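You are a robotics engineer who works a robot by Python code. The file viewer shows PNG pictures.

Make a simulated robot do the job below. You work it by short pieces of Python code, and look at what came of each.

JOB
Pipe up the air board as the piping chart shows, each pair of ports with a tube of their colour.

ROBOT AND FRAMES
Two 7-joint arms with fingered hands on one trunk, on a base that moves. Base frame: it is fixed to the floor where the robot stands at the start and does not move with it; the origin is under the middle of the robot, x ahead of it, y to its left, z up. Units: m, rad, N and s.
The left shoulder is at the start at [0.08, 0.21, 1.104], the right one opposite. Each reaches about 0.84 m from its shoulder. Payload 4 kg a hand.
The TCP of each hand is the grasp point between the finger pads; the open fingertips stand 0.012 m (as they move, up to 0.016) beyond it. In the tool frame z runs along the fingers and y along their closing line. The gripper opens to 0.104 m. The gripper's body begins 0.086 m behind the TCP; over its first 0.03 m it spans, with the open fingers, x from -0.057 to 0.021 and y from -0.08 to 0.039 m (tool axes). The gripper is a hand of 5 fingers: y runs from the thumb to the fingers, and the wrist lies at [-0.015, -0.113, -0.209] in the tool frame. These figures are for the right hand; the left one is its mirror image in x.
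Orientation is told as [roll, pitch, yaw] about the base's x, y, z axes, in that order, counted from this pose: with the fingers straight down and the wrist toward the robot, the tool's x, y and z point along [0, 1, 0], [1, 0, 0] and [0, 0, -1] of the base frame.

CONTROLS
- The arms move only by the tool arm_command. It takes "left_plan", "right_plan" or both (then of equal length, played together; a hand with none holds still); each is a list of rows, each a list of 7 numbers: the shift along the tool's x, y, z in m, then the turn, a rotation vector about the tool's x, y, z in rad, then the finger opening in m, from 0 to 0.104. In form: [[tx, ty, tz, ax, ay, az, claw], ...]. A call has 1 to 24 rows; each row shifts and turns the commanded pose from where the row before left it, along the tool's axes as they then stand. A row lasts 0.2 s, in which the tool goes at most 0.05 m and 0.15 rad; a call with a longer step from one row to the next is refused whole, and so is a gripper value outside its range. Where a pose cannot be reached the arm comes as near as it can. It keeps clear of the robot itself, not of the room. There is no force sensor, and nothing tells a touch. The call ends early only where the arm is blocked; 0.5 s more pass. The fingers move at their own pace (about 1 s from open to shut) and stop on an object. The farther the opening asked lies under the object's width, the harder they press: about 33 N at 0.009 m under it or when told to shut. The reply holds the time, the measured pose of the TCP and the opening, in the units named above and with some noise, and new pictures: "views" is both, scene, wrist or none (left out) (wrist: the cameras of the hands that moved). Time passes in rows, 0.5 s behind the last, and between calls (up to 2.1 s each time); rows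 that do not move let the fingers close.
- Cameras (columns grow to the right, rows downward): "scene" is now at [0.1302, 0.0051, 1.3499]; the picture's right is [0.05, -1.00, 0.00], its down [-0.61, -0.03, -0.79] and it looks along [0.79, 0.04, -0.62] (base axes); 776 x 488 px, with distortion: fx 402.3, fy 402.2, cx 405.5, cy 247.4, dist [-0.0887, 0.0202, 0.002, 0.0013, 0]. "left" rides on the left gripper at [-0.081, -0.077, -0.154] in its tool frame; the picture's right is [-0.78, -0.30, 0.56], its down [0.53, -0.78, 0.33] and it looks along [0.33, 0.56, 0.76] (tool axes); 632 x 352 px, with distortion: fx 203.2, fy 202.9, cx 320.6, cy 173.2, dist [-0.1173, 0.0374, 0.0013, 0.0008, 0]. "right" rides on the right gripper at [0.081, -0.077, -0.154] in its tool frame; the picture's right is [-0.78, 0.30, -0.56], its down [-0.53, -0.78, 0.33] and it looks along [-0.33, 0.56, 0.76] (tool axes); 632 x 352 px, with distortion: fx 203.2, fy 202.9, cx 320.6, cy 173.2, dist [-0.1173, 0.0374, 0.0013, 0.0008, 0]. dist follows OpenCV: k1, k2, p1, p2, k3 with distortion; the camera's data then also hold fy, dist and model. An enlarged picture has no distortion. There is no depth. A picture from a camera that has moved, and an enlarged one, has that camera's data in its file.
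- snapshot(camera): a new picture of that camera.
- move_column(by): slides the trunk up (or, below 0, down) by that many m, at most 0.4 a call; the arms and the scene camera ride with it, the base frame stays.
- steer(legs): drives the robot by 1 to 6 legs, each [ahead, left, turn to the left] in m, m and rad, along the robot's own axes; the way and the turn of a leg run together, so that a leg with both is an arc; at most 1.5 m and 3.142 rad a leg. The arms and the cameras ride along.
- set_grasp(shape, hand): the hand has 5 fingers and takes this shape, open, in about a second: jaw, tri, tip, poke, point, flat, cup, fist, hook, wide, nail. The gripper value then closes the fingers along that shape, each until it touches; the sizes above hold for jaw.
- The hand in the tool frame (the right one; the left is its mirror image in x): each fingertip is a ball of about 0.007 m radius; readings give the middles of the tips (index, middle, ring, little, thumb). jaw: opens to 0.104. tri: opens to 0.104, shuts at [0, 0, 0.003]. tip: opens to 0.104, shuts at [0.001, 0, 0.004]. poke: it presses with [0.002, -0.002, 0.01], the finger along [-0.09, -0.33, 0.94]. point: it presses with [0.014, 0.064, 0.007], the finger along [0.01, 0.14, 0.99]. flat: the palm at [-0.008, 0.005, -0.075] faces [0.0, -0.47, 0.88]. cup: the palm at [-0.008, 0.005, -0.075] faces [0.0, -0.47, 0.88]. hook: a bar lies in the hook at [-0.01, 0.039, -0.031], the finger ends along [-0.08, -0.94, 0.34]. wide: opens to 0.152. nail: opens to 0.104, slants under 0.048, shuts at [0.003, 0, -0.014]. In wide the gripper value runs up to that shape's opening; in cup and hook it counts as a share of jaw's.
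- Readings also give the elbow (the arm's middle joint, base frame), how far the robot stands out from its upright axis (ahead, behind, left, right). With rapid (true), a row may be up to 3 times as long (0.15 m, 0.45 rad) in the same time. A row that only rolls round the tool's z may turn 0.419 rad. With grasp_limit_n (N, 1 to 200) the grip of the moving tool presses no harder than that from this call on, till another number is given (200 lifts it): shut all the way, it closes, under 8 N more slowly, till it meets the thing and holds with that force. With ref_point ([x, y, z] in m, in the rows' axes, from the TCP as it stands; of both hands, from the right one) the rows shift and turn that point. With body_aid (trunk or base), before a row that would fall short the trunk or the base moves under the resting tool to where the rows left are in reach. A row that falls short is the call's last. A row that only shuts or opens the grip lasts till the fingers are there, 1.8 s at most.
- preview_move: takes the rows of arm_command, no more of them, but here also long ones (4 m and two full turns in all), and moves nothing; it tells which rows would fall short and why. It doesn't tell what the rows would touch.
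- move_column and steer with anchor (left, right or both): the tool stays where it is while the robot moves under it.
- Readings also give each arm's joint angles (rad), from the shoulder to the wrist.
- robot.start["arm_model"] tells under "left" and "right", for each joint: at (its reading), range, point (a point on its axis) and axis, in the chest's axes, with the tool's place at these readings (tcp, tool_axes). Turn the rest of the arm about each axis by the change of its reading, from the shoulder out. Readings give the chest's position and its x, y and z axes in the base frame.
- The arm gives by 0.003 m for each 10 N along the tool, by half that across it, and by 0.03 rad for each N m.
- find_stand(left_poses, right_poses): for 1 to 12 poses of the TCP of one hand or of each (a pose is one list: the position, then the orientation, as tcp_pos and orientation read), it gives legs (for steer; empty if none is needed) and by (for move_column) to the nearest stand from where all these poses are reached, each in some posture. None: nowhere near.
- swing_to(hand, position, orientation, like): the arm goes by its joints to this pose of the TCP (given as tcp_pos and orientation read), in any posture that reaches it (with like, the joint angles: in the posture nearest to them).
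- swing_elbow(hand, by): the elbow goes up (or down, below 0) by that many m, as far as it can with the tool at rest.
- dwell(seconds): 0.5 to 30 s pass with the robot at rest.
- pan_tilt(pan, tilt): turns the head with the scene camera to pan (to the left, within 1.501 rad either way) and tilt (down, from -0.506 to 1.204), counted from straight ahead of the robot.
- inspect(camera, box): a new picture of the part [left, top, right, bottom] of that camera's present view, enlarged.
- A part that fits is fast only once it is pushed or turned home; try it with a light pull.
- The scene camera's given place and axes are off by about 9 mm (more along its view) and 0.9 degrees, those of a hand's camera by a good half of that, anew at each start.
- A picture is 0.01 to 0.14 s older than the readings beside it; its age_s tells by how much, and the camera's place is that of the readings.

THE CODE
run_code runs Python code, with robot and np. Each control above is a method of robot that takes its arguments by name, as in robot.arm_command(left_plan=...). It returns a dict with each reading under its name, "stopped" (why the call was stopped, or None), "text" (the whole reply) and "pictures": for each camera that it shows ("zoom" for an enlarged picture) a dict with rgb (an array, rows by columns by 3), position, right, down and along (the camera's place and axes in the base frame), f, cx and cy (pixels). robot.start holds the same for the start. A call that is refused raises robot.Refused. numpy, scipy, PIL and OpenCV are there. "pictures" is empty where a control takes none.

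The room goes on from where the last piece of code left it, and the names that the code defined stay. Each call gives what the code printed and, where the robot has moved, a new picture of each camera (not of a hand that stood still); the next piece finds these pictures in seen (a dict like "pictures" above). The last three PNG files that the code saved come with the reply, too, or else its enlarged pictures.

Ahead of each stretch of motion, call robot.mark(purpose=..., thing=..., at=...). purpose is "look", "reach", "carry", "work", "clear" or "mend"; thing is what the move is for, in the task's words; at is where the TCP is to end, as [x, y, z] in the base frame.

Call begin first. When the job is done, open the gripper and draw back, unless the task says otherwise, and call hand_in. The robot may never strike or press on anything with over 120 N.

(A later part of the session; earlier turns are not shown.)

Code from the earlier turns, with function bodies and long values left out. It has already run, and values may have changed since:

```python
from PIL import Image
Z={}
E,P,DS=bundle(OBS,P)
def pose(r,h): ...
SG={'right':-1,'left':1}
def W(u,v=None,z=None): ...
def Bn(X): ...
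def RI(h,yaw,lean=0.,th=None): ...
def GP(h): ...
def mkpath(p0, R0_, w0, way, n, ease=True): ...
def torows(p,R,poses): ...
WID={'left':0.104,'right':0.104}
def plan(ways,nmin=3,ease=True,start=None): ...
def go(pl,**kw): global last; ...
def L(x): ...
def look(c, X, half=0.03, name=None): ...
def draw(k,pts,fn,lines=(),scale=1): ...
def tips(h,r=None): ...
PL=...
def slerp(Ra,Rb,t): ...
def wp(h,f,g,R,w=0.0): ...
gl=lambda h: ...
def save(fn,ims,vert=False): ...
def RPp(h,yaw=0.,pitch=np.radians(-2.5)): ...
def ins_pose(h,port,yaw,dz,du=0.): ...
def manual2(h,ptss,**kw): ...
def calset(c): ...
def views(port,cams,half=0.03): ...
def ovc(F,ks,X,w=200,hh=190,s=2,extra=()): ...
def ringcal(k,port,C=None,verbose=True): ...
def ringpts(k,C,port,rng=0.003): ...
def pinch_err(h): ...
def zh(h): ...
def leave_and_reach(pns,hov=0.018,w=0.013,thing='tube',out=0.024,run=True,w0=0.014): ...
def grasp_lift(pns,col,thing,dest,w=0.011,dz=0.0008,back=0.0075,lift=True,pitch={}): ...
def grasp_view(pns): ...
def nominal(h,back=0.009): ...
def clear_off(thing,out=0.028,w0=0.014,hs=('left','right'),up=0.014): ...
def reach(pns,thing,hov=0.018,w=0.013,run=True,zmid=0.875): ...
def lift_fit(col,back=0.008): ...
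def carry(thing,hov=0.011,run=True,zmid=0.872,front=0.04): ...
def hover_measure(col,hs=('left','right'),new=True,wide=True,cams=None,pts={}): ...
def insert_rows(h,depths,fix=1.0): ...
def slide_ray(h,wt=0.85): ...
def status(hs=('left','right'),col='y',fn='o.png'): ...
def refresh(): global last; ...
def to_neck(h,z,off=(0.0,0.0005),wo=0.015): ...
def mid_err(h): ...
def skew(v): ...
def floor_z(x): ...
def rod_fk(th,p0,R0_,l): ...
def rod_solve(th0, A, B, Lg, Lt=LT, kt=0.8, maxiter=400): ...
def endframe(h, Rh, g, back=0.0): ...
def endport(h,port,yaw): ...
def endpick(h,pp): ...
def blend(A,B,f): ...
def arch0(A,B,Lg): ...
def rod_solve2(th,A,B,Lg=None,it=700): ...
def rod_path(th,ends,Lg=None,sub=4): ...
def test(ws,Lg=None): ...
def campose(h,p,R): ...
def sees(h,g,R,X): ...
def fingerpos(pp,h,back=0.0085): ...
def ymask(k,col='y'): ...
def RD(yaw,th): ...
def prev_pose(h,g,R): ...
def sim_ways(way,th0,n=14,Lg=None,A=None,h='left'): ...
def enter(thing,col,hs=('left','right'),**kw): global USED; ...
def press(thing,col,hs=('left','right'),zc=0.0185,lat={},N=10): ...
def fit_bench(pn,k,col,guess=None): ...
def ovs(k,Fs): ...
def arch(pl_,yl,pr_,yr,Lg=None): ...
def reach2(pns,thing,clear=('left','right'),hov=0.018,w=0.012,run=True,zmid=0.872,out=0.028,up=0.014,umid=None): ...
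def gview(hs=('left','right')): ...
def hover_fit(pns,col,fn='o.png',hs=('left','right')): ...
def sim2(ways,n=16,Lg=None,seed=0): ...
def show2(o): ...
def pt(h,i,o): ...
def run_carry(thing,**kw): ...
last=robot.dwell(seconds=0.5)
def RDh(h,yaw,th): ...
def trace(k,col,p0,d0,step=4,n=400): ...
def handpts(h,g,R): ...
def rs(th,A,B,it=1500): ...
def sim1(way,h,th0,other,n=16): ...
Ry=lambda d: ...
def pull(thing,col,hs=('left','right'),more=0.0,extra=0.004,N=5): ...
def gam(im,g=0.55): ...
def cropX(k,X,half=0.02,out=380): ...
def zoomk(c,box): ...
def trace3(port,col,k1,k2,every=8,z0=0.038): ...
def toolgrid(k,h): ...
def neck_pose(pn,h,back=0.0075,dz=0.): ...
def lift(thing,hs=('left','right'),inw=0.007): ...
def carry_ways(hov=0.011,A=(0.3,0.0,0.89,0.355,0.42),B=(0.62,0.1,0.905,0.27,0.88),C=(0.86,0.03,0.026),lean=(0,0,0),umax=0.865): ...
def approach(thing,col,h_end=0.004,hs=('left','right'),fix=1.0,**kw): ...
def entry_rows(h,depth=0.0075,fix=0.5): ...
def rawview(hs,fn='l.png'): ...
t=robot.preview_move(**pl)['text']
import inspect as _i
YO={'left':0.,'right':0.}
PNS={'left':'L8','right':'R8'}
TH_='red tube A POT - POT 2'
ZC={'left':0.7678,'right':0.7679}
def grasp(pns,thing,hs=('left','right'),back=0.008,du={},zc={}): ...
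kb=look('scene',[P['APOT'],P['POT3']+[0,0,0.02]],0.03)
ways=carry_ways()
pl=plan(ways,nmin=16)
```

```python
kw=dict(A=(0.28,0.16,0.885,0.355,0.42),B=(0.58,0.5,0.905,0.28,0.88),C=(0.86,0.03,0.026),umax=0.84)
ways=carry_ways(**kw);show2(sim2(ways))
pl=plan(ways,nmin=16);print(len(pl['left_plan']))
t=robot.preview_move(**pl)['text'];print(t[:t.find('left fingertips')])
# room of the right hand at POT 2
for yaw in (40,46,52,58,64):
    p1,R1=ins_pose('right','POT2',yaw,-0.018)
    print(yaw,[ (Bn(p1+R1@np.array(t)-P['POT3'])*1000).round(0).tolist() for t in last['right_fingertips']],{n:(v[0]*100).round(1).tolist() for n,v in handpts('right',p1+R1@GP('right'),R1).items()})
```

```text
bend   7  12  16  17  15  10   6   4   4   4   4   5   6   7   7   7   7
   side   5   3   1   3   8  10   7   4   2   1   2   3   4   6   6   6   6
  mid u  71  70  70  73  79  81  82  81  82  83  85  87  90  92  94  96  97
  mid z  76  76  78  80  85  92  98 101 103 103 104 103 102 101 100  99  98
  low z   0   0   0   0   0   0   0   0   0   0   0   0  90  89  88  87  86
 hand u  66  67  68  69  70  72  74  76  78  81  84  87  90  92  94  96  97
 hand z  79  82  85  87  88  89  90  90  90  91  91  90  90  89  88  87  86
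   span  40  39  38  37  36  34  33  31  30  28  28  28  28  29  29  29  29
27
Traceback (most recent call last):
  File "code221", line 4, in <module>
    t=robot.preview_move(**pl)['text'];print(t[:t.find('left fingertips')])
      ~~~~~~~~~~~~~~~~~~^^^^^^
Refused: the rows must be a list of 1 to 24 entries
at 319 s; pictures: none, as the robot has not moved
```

```python
for kw in (dict(A=(0.31,0.17,0.885,0.36,0.40),B=(0.64,0.55,0.905,0.28,0.87),C=(0.88,0.03,0.024),umax=0.85),
           dict(A=(0.33,0.2,0.888,0.355,0.42),B=(0.66,0.58,0.905,0.28,0.88),C=(0.88,0.035,0.024),umax=0.86)):
    ways=carry_ways(**kw);pl=plan(ways,nmin=16);n=len(pl['left_plan']);print(n)
    if n<=24:
        show2(sim2(ways));t=robot.preview_move(**pl)['text'];print(t[:t.find('left fingertips')])
for yaw in (40,46,52,58,64):
    p1,R1=ins_pose('right','POT2',yaw,-0.018)
    print(yaw,[ (Bn(p1+R1@np.array(t)-P['POT3'])*1000).round(0).tolist() for t in last['right_fingertips']],{n:(v[0]*100).round(1).tolist() for n,v in handpts('right',p1+R1@GP('right'),R1).items()})
```

```text
25
24
   bend   7  11  15  17  17  14   9   6   4   4   4   4   5   7   7   7   7
   side   5   3   1   1   4   9   9   7   5   3   1   2   3   5   6   6   6
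  mid u  71  70  69  72  76  81  83  83  84  84  85  87  89  91  93  95  97
  mid z  76  76  77  79  82  87  93  98 101 102 103 104 103 102 100  99  98
  low z   0   0   0   0   0   0   0   0   0   0   0   0   0  89  88  87  86
 hand u  66  67  68  69  71  72  74  76  78  80  83  85  88  91  93  95  97
 hand z  79  82  84  86  88  89  89  90  90  90  91  91  90  89  88  87  86
   span  40  39  38  38  37  36  34  33  31  30  29  28  28  28  29  29  29
every row is in reach

40 [[4.0, 37.0, 25.0], [-35.0, 8.0, 58.0], [-48.0, -5.0, 51.0], [-56.0, -14.0, 47.0], [-9.0, 46.0, 24.0]] {'cam': [85.6, 14.9, 99.5], 'stalk': [82.6, 12.6, 98.0], 'wrist': [76.0, 9.0, 96.4], 'palm': [88.0, 8.9, 88.6], 'thumb': [88.7, 13.7, 87.1]}
46 [[4.0, 36.0, 25.0], [-39.0, 12.0, 58.0], [-53.0, 1.0, 51.0], [-61.0, -8.0, 47.0], [-9.0, 47.0, 24.0]] {'cam': [85.7, 15.9, 99.5], 'stalk': [82.5, 13.9, 98.0], 'wrist': [75.5, 11.1, 96.4], 'palm': [87.5, 9.7, 88.6], 'thumb': [88.7, 14.4, 87.1]}
52 [[3.0, 36.0, 25.0], [-42.0, 16.0, 58.0], [-57.0, 6.0, 51.0], [-66.0, -1.0, 47.0], [-8.0, 47.0, 24.0]] {'cam': [85.9, 16.9, 99.5], 'stalk': [82.5, 15.3, 98.0], 'wrist': [75.3, 13.2, 96.4], 'palm': [87.0, 10.5, 88.6], 'thumb': [88.7, 15.0, 87.1]}
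58 [[3.0, 36.0, 25.0], [-44.0, 21.0, 58.0], [-60.0, 12.0, 51.0], [-70.0, 6.0, 47.0], [-7.0, 48.0, 24.0]] {'cam': [86.2, 17.8, 99.5], 'stalk': [82.6, 16.6, 98.0], 'wrist': [75.2, 15.3, 96.4], 'palm': [86.6, 11.4, 88.6], 'thumb': [88.8, 15.7, 87.1]}
64 [[2.0, 35.0, 25.0], [-46.0, 25.0, 58.0], [-63.0, 19.0, 51.0], [-74.0, 13.0, 47.0], [-7.0, 49.0, 24.0]] {'cam': [86.6, 18.8, 99.5], 'stalk': [82.9, 17.9, 98.0], 'wrist': [75.4, 17.4, 96.4], 'palm': [86.4, 12.4, 88.6], 'thumb': [89.0, 16.4, 87.1]}
at 319 s; pictures: scene
```

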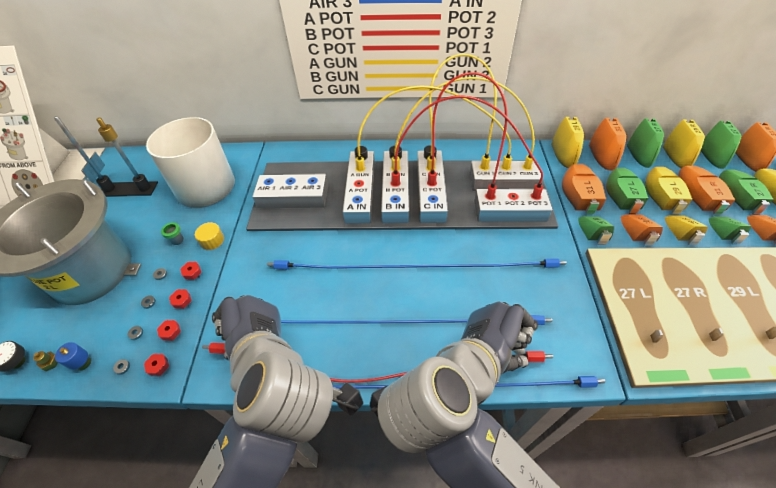

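```python
p,R=pose(last,'right')
k=look('right',p+R@np.array([0.003,0.02,-0.03]),0.05)
pts=[(p+R@np.array([0.004,y,z]),0.002,(255,255,0)) for y in (0.01,0.02,0.03,0.04,0.05) for z in (0,-0.01,-0.02,-0.03,-0.04,-0.05,-0.06)]
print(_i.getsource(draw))
im=draw(k,pts,None,[],1);Image.fromarray(gam(im)).resize((1264,704)).save('o.png')
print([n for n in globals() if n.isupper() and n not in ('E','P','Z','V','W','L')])
```

```text
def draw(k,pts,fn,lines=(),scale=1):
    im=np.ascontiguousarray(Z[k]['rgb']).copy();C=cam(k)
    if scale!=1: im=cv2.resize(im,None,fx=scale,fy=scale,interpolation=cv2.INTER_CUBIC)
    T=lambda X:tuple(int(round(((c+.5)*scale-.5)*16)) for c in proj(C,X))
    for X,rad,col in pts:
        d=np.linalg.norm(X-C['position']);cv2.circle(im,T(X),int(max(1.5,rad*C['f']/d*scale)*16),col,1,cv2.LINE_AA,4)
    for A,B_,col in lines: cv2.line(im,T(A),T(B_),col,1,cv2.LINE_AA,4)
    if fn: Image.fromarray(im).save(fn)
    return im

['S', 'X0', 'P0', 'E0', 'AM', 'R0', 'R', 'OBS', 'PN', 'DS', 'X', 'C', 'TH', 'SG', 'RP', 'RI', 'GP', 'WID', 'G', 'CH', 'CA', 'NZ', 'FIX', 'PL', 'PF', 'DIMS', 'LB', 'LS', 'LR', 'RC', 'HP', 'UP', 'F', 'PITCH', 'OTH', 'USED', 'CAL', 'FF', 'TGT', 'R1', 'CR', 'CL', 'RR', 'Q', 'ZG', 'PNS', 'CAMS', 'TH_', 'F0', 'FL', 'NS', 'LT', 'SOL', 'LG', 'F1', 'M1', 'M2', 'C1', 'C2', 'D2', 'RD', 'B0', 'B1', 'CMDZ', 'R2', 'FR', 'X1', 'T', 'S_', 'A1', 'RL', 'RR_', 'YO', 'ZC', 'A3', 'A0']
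at 319 s; pictures: o.png
```

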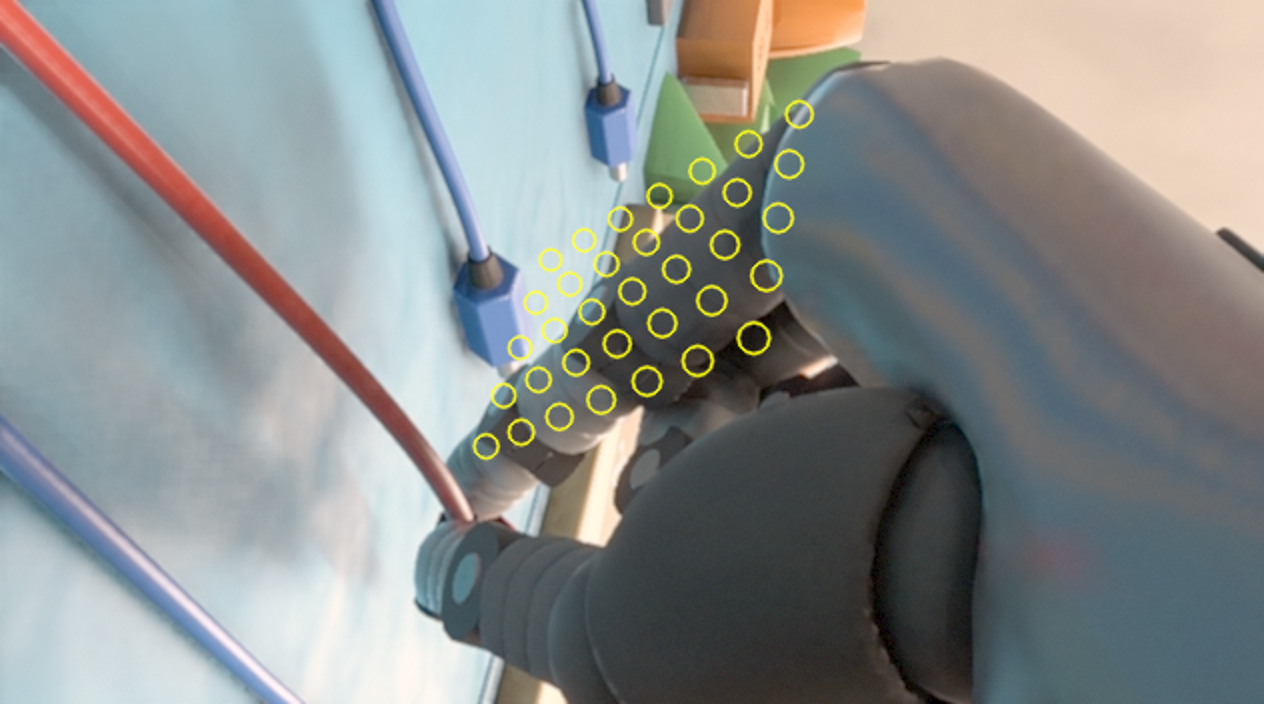

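```python
kw=dict(A=(0.33,0.2,0.888,0.355,0.42),B=(0.66,0.58,0.905,0.28,0.88),C=(0.88,0.035,0.024),umax=0.86)
r=run_carry(TH_,**kw)
print([round(np.linalg.norm(np.subtract(*tips(h)))*1000,1) for h in ('left','right')])
```

```text
24
every row is in reach

t 324.2 stopped None
left pinch [0.9881 0.4269 0.8572] ori [-46.2   0.3  19.8] w 0.0 q [-0.333, 0.728, 0.471, 1.29, 0.202, -1.105, 0.445] tips [-0.0007, 0.005, 0.0046] [0.0003, -0.0112, 0.003]
right pinch [0.9516 0.1413 0.8567] ori [ 45.7   0.1 -51.9] w 0.0 q [-0.459, 0.56, 0.682, 1.627, -0.216, -1.079, 0.859] tips [0.0025, 0.0066, 0.0049] [-0.0007, -0.0092, 0.004]
chest [0.3056 0.3524 1.1026]
[16.3, 16.1]
at 324 s; pictures: scene, right, left
```

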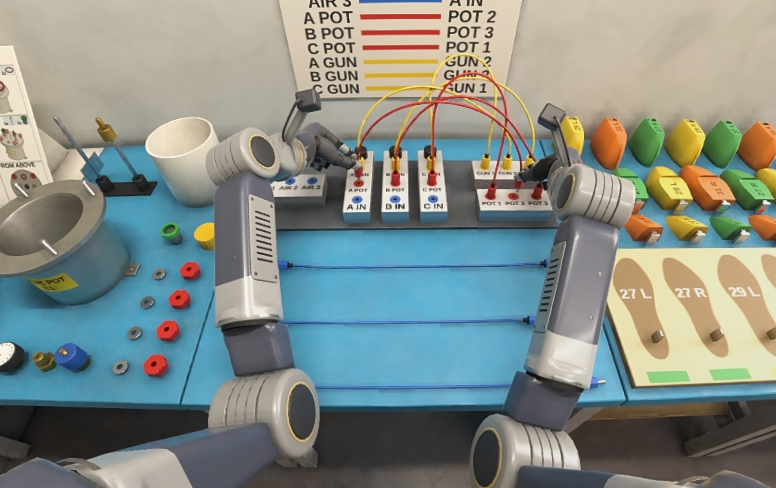

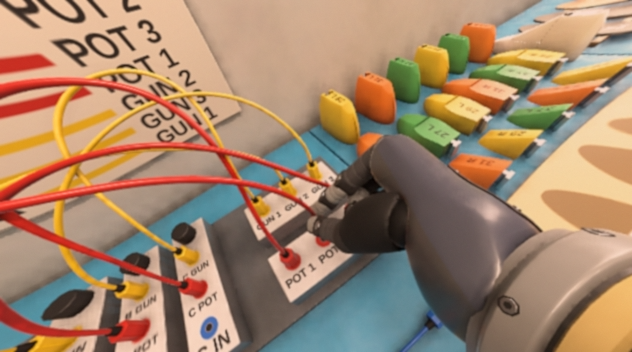

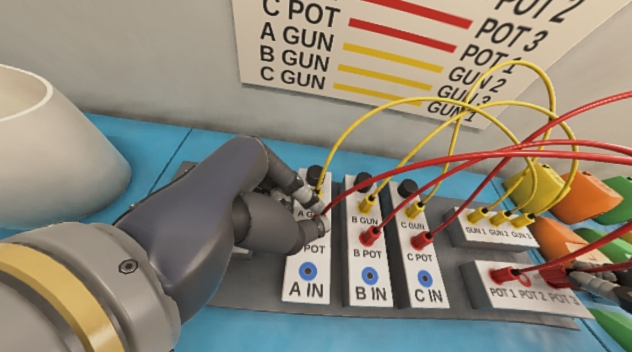

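```python
CAMS={'left':('scene',),'right':('scene','left')}
hover_measure('r'); rawview(('right',))
```

```text
s_482 ring pts 69 / 69 shift mm [-0.09 -0.21]
inl 47/58 roll 2 others [(46, 0.5), (45, 0.5), (45, 0.5)]
left pivot 2.1 side 5.0 roll 2 tips (along,up,side) mm [[-8.1, 2.1, 7.8], [-9.9, 4.0, -8.3]]
  >> left APOT tip offset mm [ 0.2  -0.85  9.  ] axis tilt deg [3.8 3.4]
s_483 ring pts 74 / 72 shift mm [ 0.02 -0.39]
l_484 ring pts 46 / 45 shift mm [3.41 0.94]
inl 174/199 roll -1 others [(171, 0.1), (171, 0.1), (168, 0.5)]
right pivot 2.2 side 6.2 roll -1 tips (along,up,side) mm [[-6.7, 0.7, 8.2], [-6.6, 3.5, -7.7]]
  >> right POT2 tip offset mm [ 1.29 -5.3  10.85] axis tilt deg [ 1.8 -6.3]
at 324 s; pictures: o.png, l.png
```

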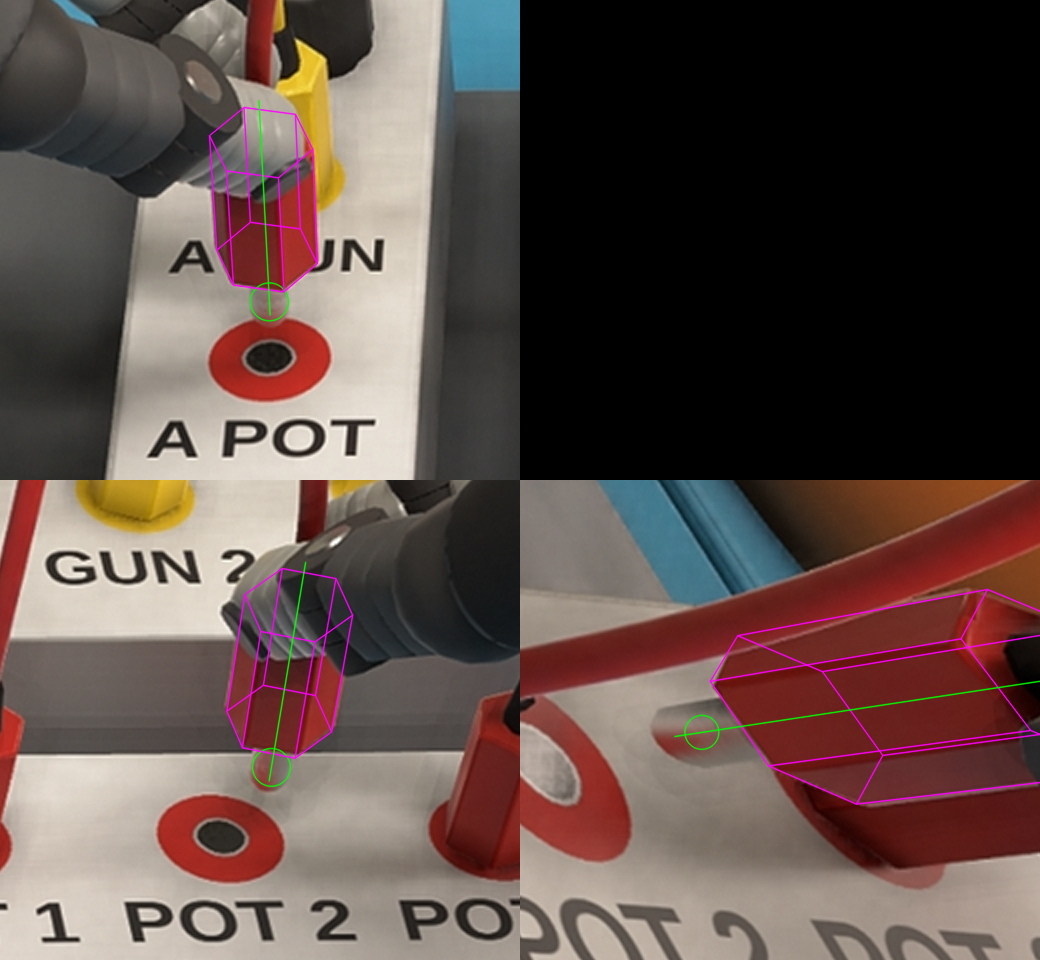

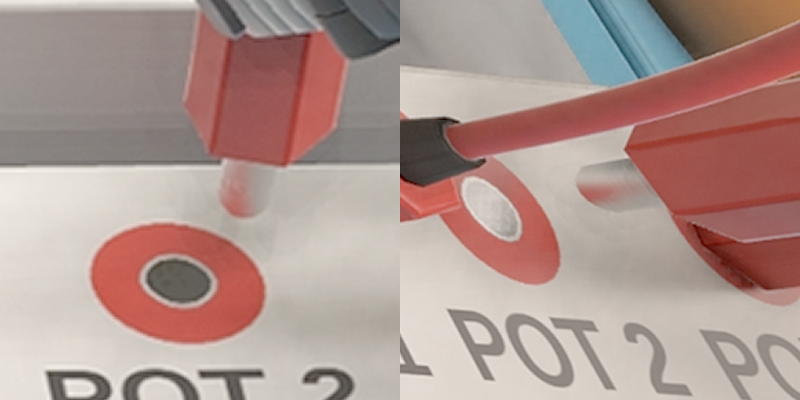

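```python
approach(TH_,'r',h_end=0.004,hs=('right',),fix=1.0); rawview(('right',))
```

```text
t 325.2 stopped None
left pinch [0.988  0.4268 0.8574] ori [-46.2   0.3  19.8] w 0.0 q [-0.333, 0.728, 0.471, 1.292, 0.202, -1.105, 0.447] tips [-0.0007, 0.005, 0.0046] [0.0003, -0.0112, 0.003]
right pinch [0.9524 0.1426 0.8484] ori [ 48.5   6.2 -51.7] w 0.0 q [-0.433, 0.579, 0.716, 1.599, -0.131, -1.122, 0.864] tips [0.0025, 0.0066, 0.0049] [-0.0007, -0.0092, 0.004]
chest [0.3056 0.3524 1.1026]
s_485 ring pts 66 / 64 shift mm [-0.1  -0.38]
l_486 ring pts 38 / 37 shift mm [3.26 0.72]
inl 192/210 roll -1 others [(190, 0.0), (190, 0.1), (188, 0.2)]
right pivot 2.6 side 6.1 roll -1 tips (along,up,side) mm [[-5.6, 0.3, 8.1], [-5.5, 3.1, -7.8]]
  >> right POT2 tip offset mm [0.33 0.6  3.61] axis tilt deg [-0.2  0.1]
at 325 s; pictures: scene, right, o.png, l.png
```

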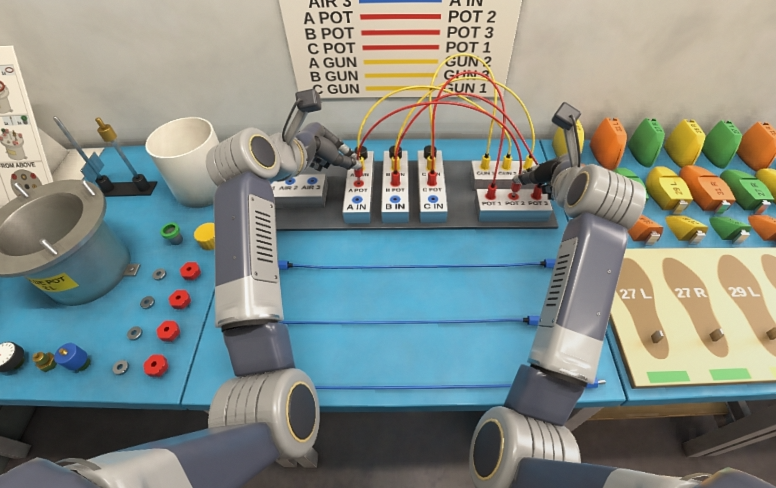

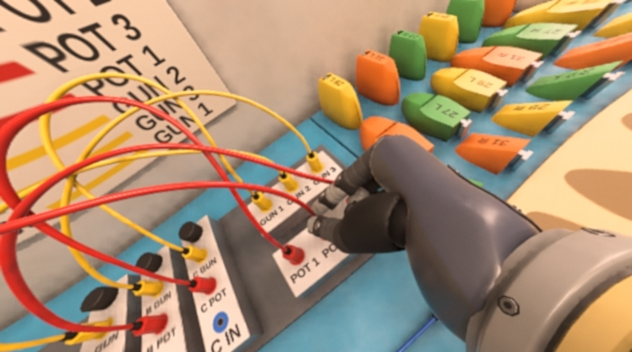

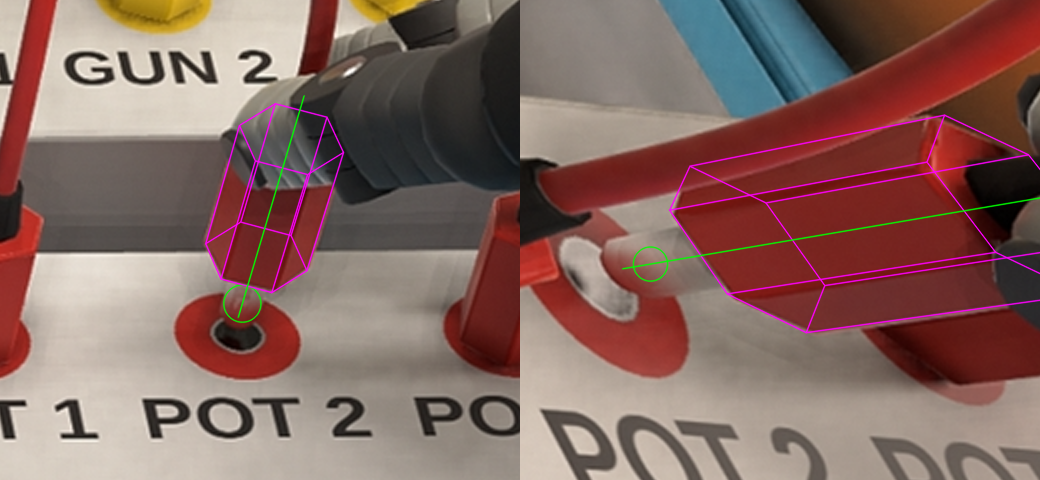

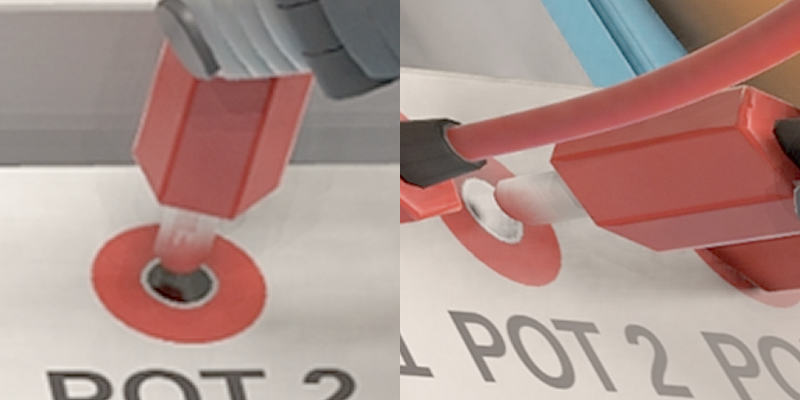

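```python
enter(TH_,'r',('right',)); rawview(('right',))
```

```text
right commanded pinch-port mm [-1.2 -1.2 34.9] uprighting [-0.1  0.   0. ]
t 326.6 stopped None
left pinch [0.9878 0.4269 0.8575] ori [-46.2   0.3  19.8] w 0.0 q [-0.333, 0.728, 0.471, 1.29, 0.202, -1.105, 0.445] tips [-0.0007, 0.005, 0.0046] [0.0003, -0.0112, 0.003]
right pinch [0.9504 0.1418 0.8414] ori [ 48.7   6.1 -51.7] w 0.0 q [-0.436, 0.557, 0.719, 1.59, -0.117, -1.091, 0.866] tips [0.0025, 0.0066, 0.0049] [-0.0007, -0.0092, 0.004]
chest [0.305  0.3525 1.1027]
right pinch-port (read) mm [-2.8 -1.5 39. ]
inl 169/203 roll 4 others [(165, 5.9), (157, 0.1), (154, 6.1)]
  >> POT2 gap mm 9.0 top leans (u,v) deg [-0.5  0.2] tip off [ 0.  -0.2]
at 327 s; pictures: scene, right, o.png, l.png
```

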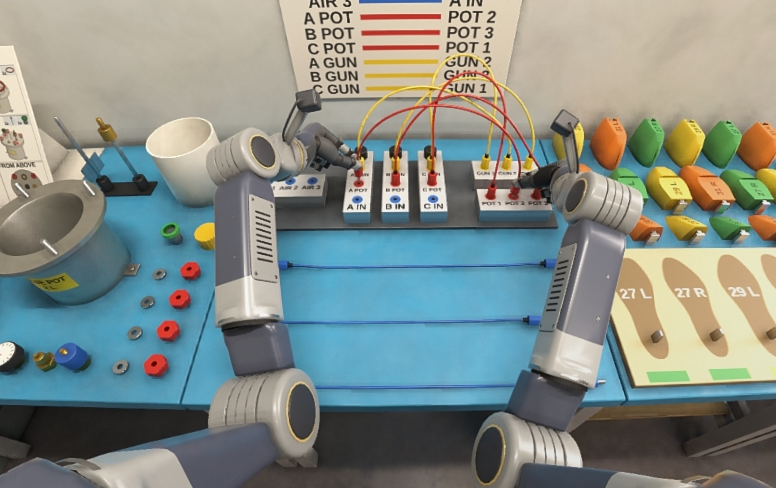

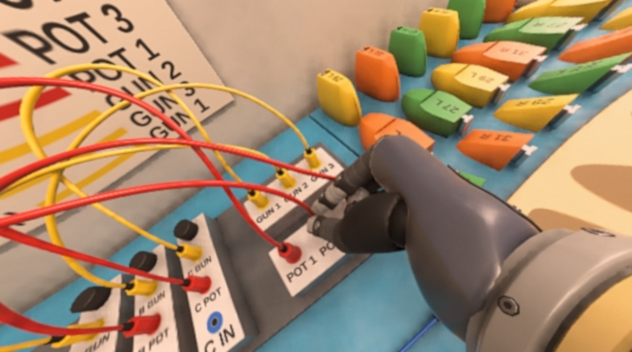

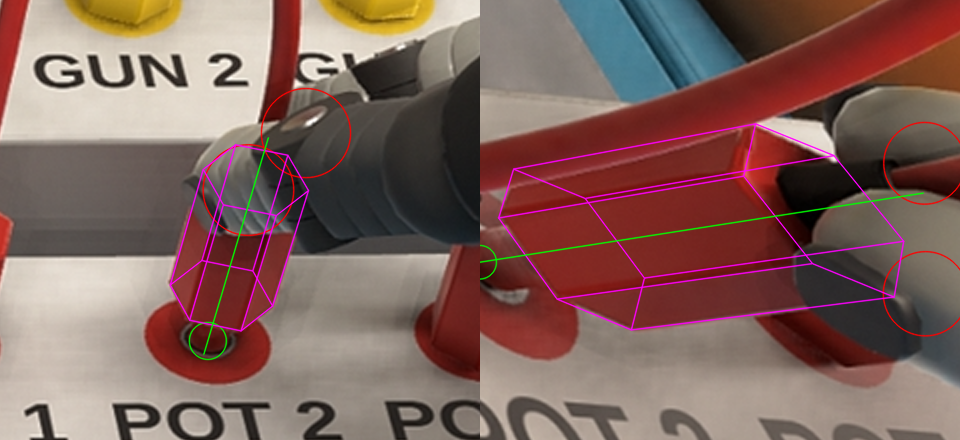

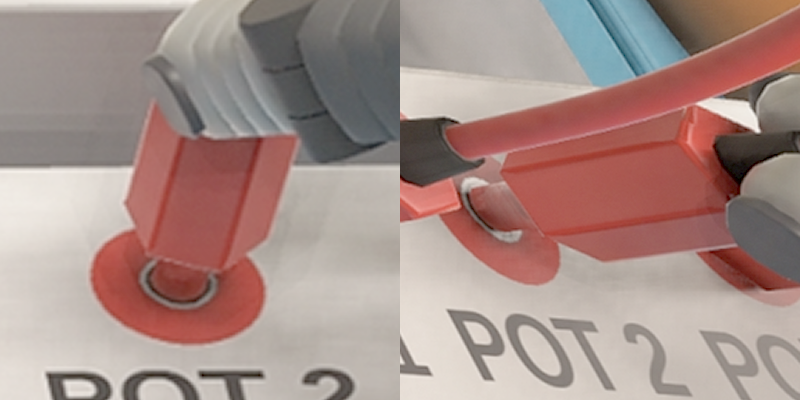

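```python
X=P['POT3']+W(0,0.012,0.03)
k1=look('scene',X,0.045);k2=look('left',X,0.06);k3=look('right',X,0.06)
p,R=pose(last,'right')
for nm,o in (('DIP',(0.004,0.009,-0.012)),('PIP',(0.004,0.02,-0.03)),('prox',(0.004,0.03,-0.05)),('mPIP',(-0.013,0.02,-0.035))): print(nm,(Bn(p+R@np.array(o)-P['POT3'])*1000).round(0))
print([(Bn(p+R@np.array(t)-P['POT3'])*1000).round(0).tolist() for t in last['right_fingertips']])
save('o.png',[gam(Z[k1]['rgb']),np.concatenate([gam(Z[k2]['rgb']),gam(Z[k3]['rgb'])],1)],vert=True)
```

```text
DIP [-4. 25. 51.]
PIP [-7.  7. 62.]
prox [-12. -11.  74.]
mPIP [-19.  -1.  52.]
[[3.0, 35.0, 39.0], [-40.0, 10.0, 71.0], [-57.0, 1.0, 63.0], [-67.0, -5.0, 58.0], [-9.0, 46.0, 39.0]]
at 327 s; pictures: o.png
```

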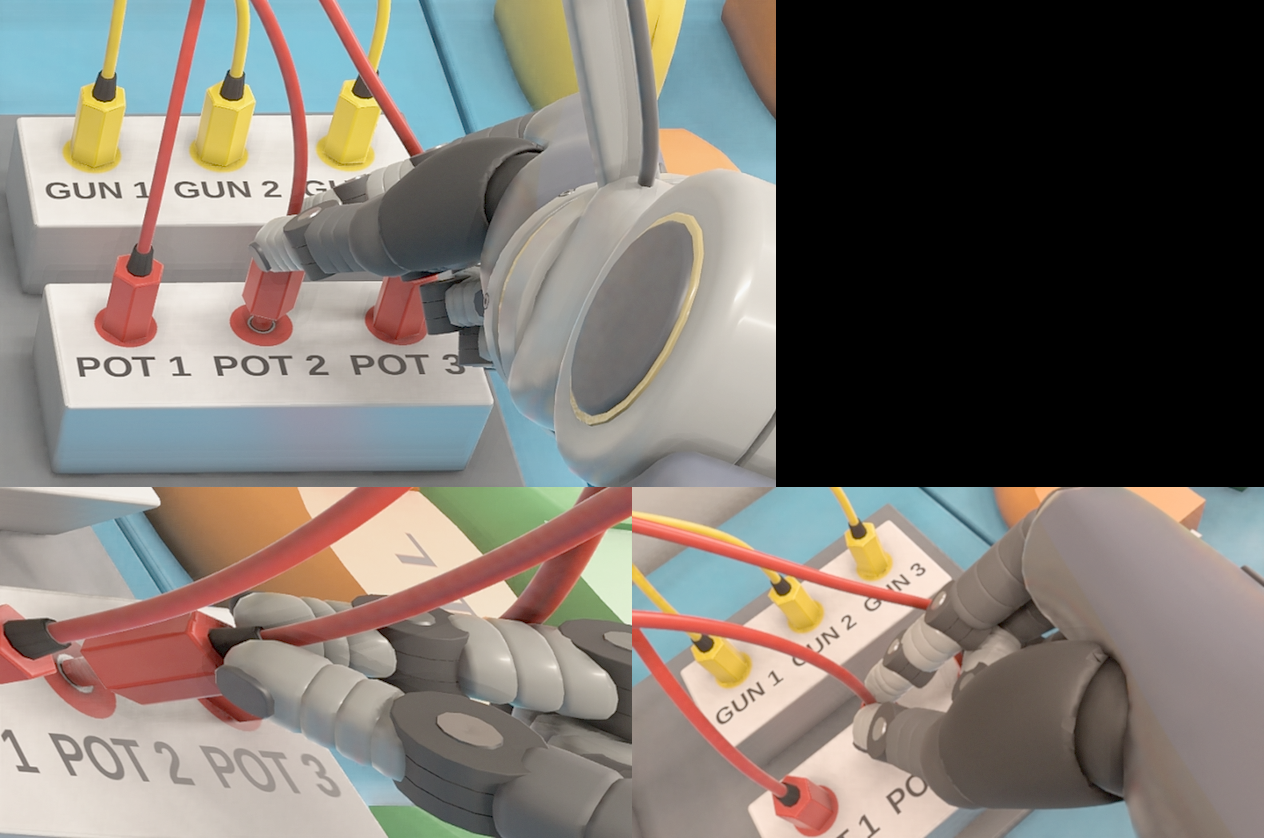

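```python
press(TH_,'r',('right',),zc=0.0175,lat={'right':(0.0005,0)}); rawview(('right',))
```

```text
t 328.1 stopped None
left pinch [0.987  0.4282 0.8558] ori [-46.2   0.3  19.8] w 0.0 q [-0.332, 0.73, 0.471, 1.286, 0.202, -1.103, 0.445] tips [-0.0007, 0.005, 0.0046] [0.0003, -0.0112, 0.003]
right pinch [0.9513 0.1407 0.8292] ori [ 49.2   5.8 -51.8] w 0.0 q [-0.438, 0.532, 0.724, 1.567, -0.099, -1.042, 0.869] tips [0.003, 0.0046, 0.005] [0.0027, -0.0088, 0.0043]
chest [0.304  0.3529 1.1036]
right pinch-port (read) mm [-1.2 -1.2 28.2]
inl 144/183 roll 0 others [(95, 2.4), (93, 2.7), (87, 4.7)]
  >> POT2 gap mm 0.3 top leans (u,v) deg [ 1.2 -1. ] tip off [0.  0.8]
at 328 s; pictures: scene, right, o.png, l.png
```

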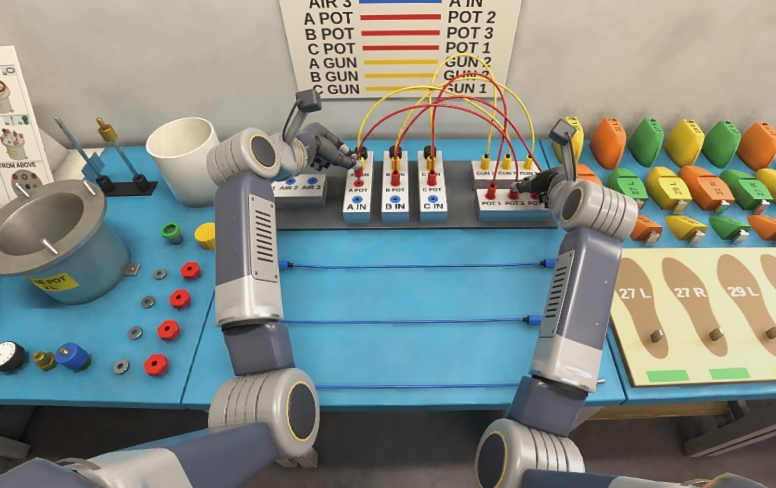

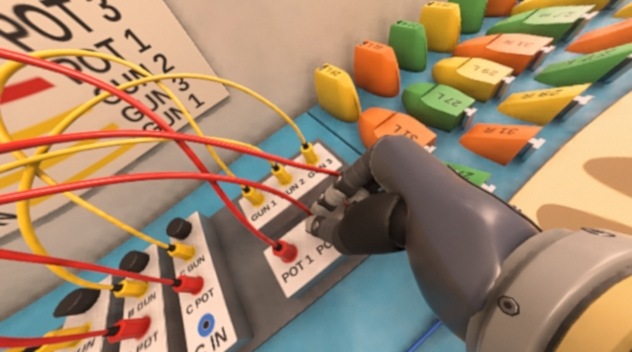

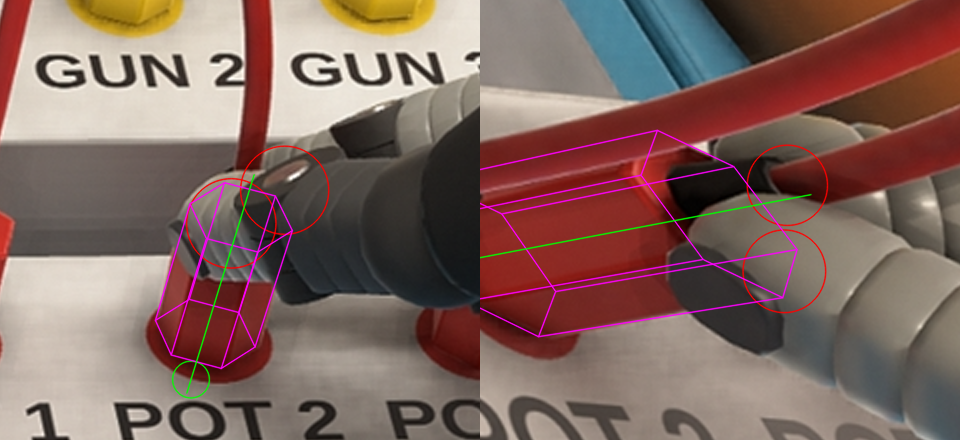

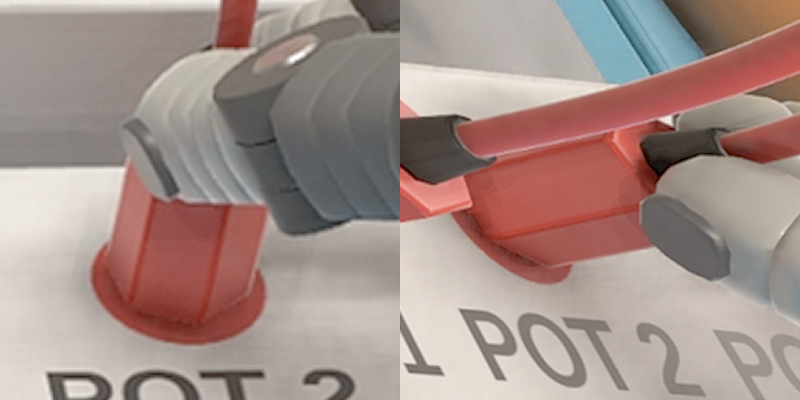

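```python
pull(TH_,'r',('right',),more=0.002,N=6); rawview(('right',))
```

```text
t 329.8 stopped None
left pinch [0.987  0.4269 0.8565] ori [-46.1   0.3  19.8] w 0.0 q [-0.333, 0.728, 0.471, 1.292, 0.202, -1.105, 0.447] tips [-0.0007, 0.005, 0.0046] [0.0003, -0.0112, 0.003]
right pinch [0.9502 0.1417 0.8368] ori [ 48.4   6.2 -51.7] w 0.0 q [-0.435, 0.552, 0.717, 1.587, -0.119, -1.089, 0.867] tips [0.0031, 0.0025, 0.0038] [-0.0015, -0.0043, 0.0018]
chest [0.305  0.3515 1.103 ]
right pinch-port (read) mm [-3.7 -2.8 35.4]
inl 186/239 roll 3 others [(181, 1.5), (178, 0.2), (171, 1.8)]
  >> POT2 gap mm 0.0 top leans (u,v) deg [1.6 1.7] tip off [-0.2 -0.2]
at 330 s; pictures: scene, right, o.png, l.png
```

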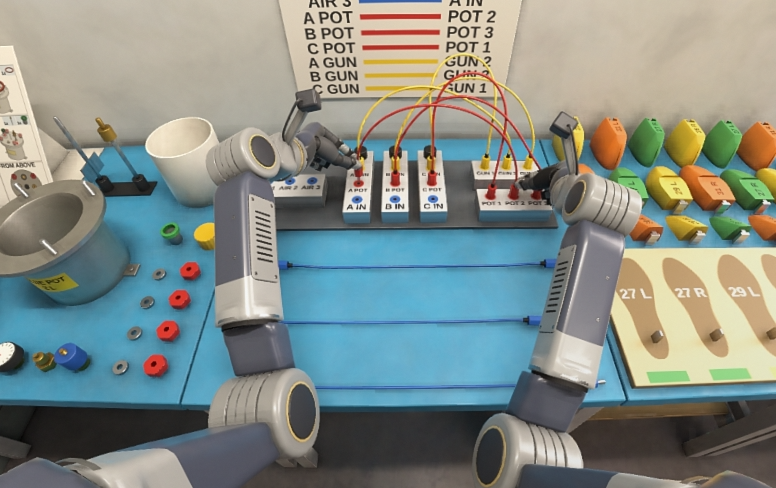

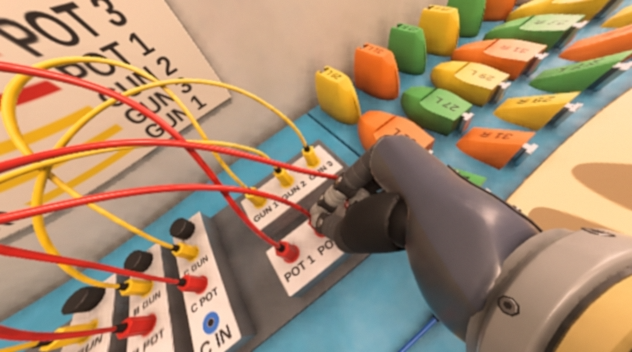

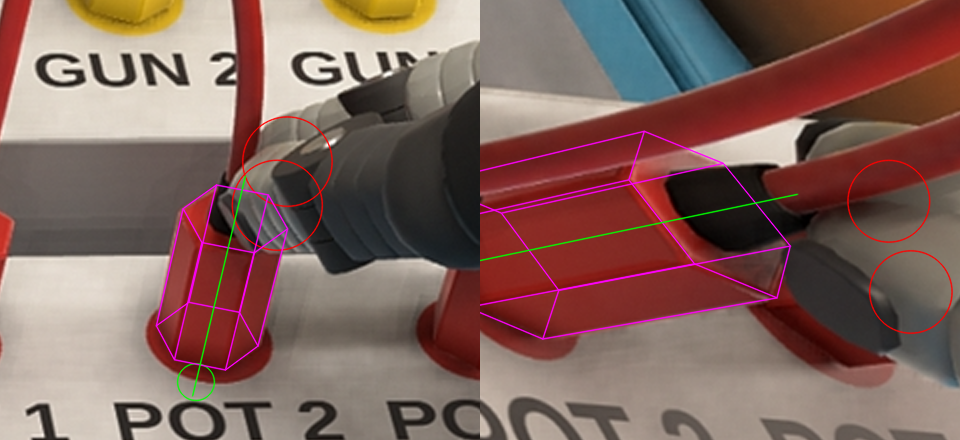

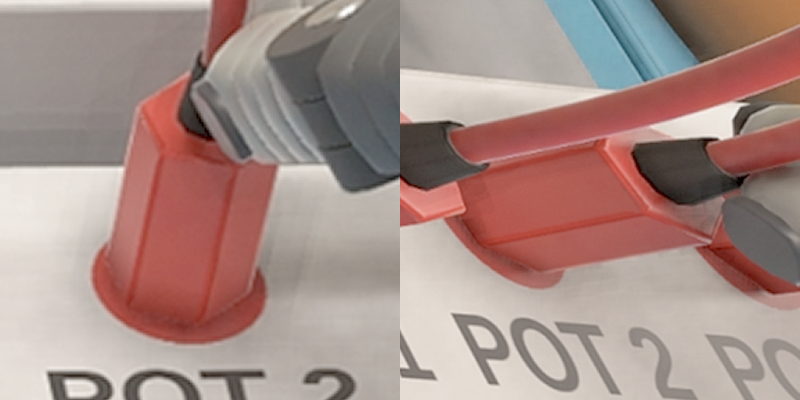

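```python
h='right';g0=gl(h);R0_=pose(last,h)[1];Re=RI(h,np.radians(16));ge=W(0.895,0.118,0.862)
way=[wp(h,0.1,g0,R0_,0.011),wp(h,0.52,g0+W(-0.03,-0.014,0.012),slerp(R0_,Re,0.12),0.011),wp(h,1.0,ge,Re,0.011)]
pl=plan({h:way},nmin=7)
for r_ in pl['right_plan']: r_[6]=0.011
print(len(pl['right_plan']));t=robot.preview_move(**pl)['text'];print(t[:t.find('left fingertips')])
if t.startswith('every'):
    robot.mark(purpose='clear',thing=TH_,at=L(way[-1][1]));go(pl)
    CAMS={};hover_measure('r',hs=('left',));rawview(('left',))
```

```text
13
every row is in reach
right fingertips at the last pose, as now bent (base frame): [[0.856, -0.302, 0.863], [0.816, -0.334, 0.897], [0.803, -0.345, 0.89], [0.794, -0.352, 0.886], [0.848, -0.3, 0.862]
t 333.5 stopped None
left pinch [0.9869 0.4269 0.8564] ori [-46.1   0.3  19.8] w 0.0 q [-0.333, 0.728, 0.471, 1.292, 0.202, -1.105, 0.447] tips [-0.0007, 0.005, 0.0046] [0.0003, -0.0112, 0.003]
right pinch [0.8952 0.1161 0.8619] ori [ 45.7  -0.1 -16. ] w 0.011 q [-0.063, 0.623, 0.668, 1.555, 0.463, -1.532, 0.063] tips [0.0007, 0.0117, 0.0042] [-0.0001, -0.0135, 0.0035]
chest [0.3049 0.3516 1.103 ]
s_496 ring pts 69 / 71 shift mm [-0.09 -0.21]
r_497 ring pts 52 / 72 shift mm [-0.31 -0.25]
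inl 171/185 roll -1 others [(170, 0.0), (168, 0.0), (168, 0.0)]
left pivot 2.9 side 5.5 roll -1 tips (along,up,side) mm [[-6.2, 3.1, 7.5], [-8.0, 5.0, -8.6]]
  >> left APOT tip offset mm [-0.5  -1.04 10.1 ] axis tilt deg [3.9 4.3]
at 333 s; pictures: scene, right, o.png, l.png
```

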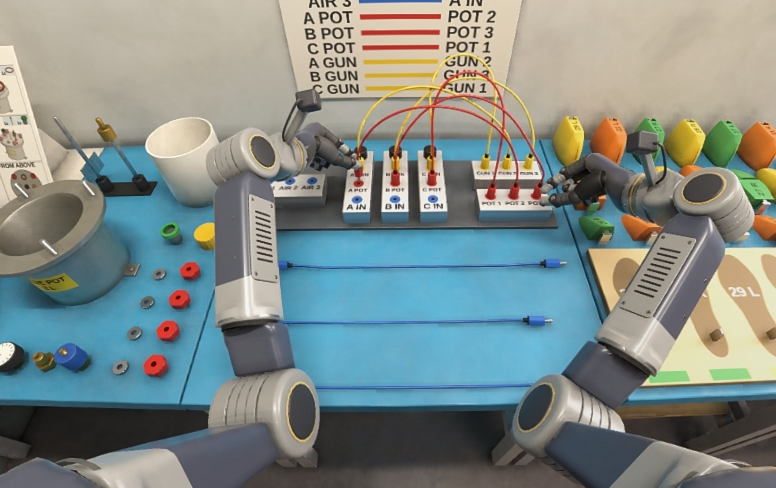

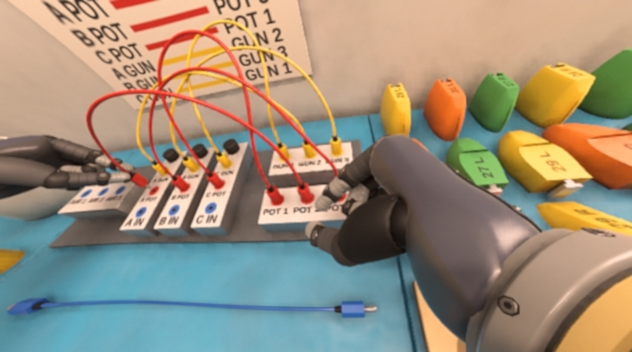

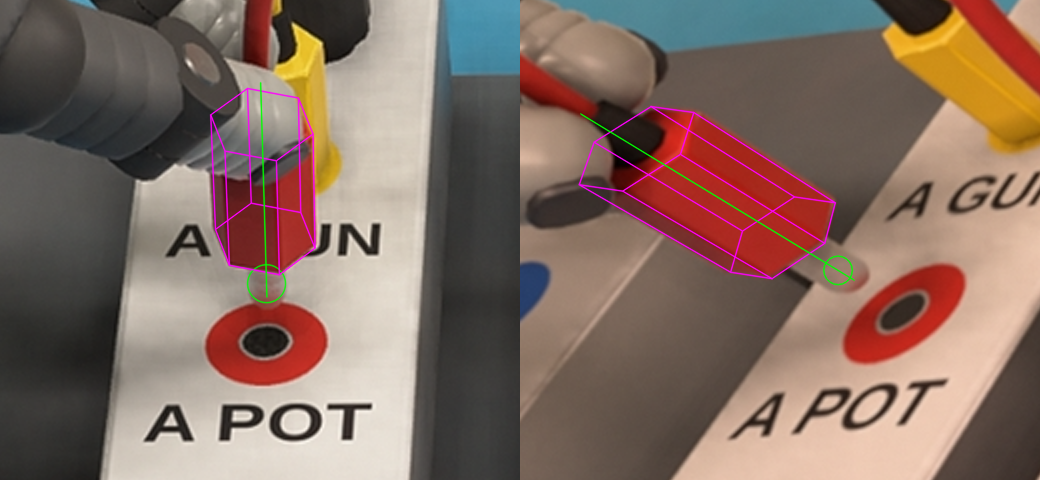

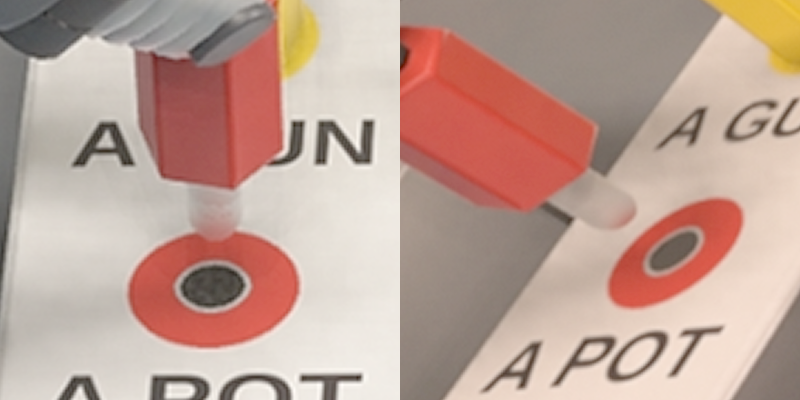

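```python
approach(TH_,'r',h_end=0.004,hs=('left',),fix=1.0); rawview(('left',))
```

```text
t 334.2 stopped None
left pinch [0.9919 0.4315 0.8512] ori [-49.    5.2  19.7] w 0.0 q [-0.298, 0.764, 0.497, 1.223, 0.246, -1.147, 0.452] tips [-0.0007, 0.005, 0.0046] [0.0003, -0.0112, 0.003]
right pinch [0.8954 0.1162 0.8617] ori [ 45.7   0.  -16.1] w 0.011 q [-0.063, 0.621, 0.67, 1.555, 0.463, -1.531, 0.063] tips [0.0007, 0.0117, 0.0042] [-0.0001, -0.0135, 0.0035]
chest [0.3052 0.3516 1.103 ]
s_498 ring pts 67 / 65 shift mm [-0.1 -0.2]
r_499 ring pts 56 / 68 shift mm [-0.42  0.02]
inl 171/195 roll -2 others [(170, 0.1), (165, 0.1), (165, 0.1)]
left pivot 3.0 side 5.7 roll -2 tips (along,up,side) mm [[-5.4, 2.4, 8.4], [-7.3, 4.2, -7.6]]
  >> left APOT tip offset mm [0.71 0.69 5.73] axis tilt deg [0.5 0.2]
at 334 s; pictures: scene, left, o.png, l.png
```

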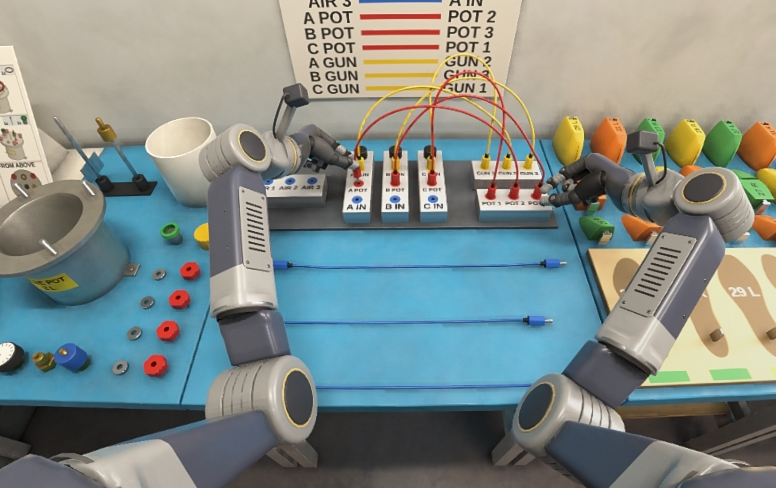

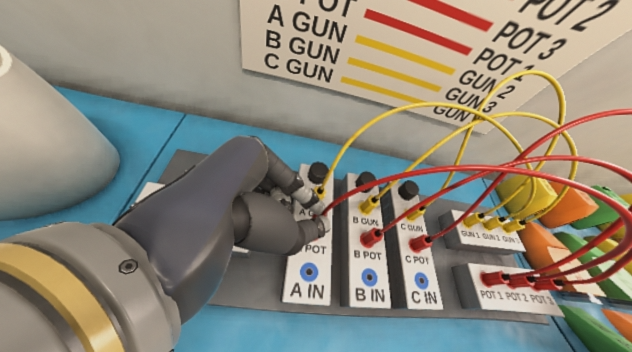

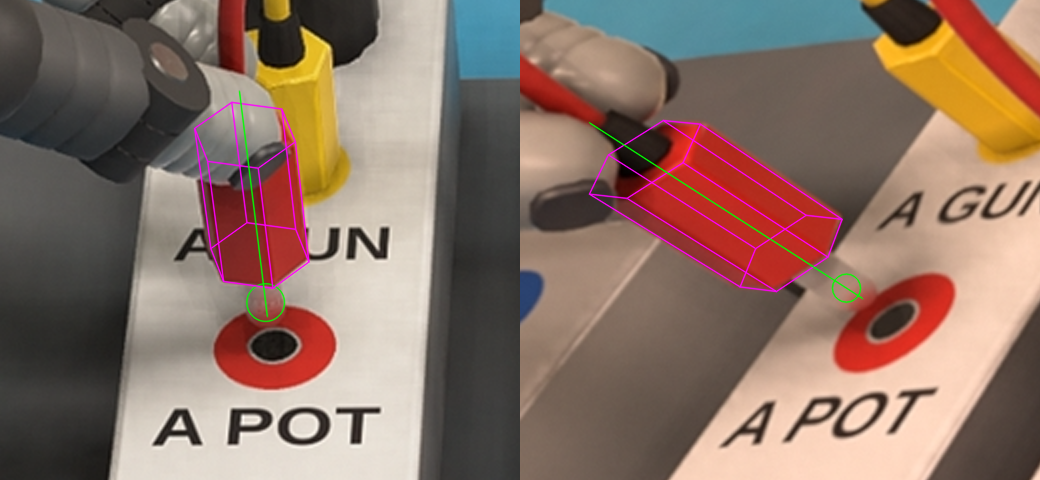

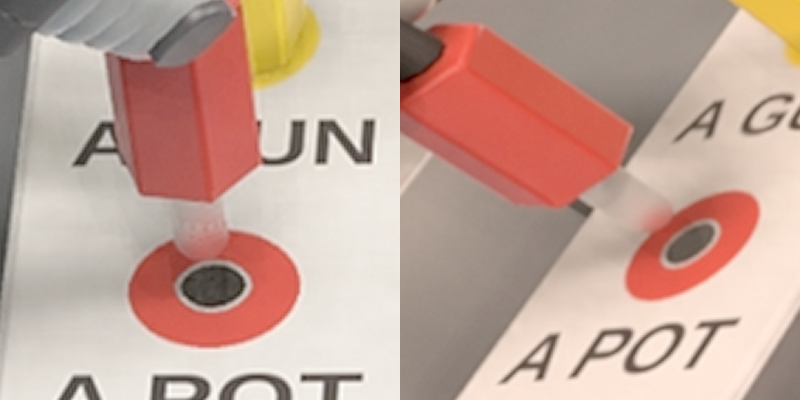

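```python
enter(TH_,'r',('left',)); rawview(('left',))
```

```text
left commanded pinch-port mm [-0.8  3.2 35.7] uprighting [0.2 0.1 0. ]
t 335.5 stopped None
left pinch [0.9918 0.43   0.8394] ori [-49.2   5.4  19.9] w 0.0 q [-0.302, 0.745, 0.501, 1.208, 0.257, -1.115, 0.445] tips [-0.001, 0.0056, 0.0038] [0.0003, -0.0112, 0.003]
right pinch [0.8952 0.1162 0.8616] ori [ 45.7   0.  -16.1] w 0.011 q [-0.063, 0.621, 0.67, 1.553, 0.463, -1.531, 0.063] tips [0.0007, 0.0117, 0.0042] [-0.0001, -0.0135, 0.0035]
chest [0.3046 0.3515 1.103 ]
left pinch-port (read) mm [-0.2  2.6 37.5]
inl 157/186 roll -1 others [(155, 0.0), (154, 0.1), (151, 0.1)]
  >> APOT gap mm 6.4 top leans (u,v) deg [-0.9 -1.9] tip off [0. 0.]
at 335 s; pictures: scene, left, o.png, l.png
```

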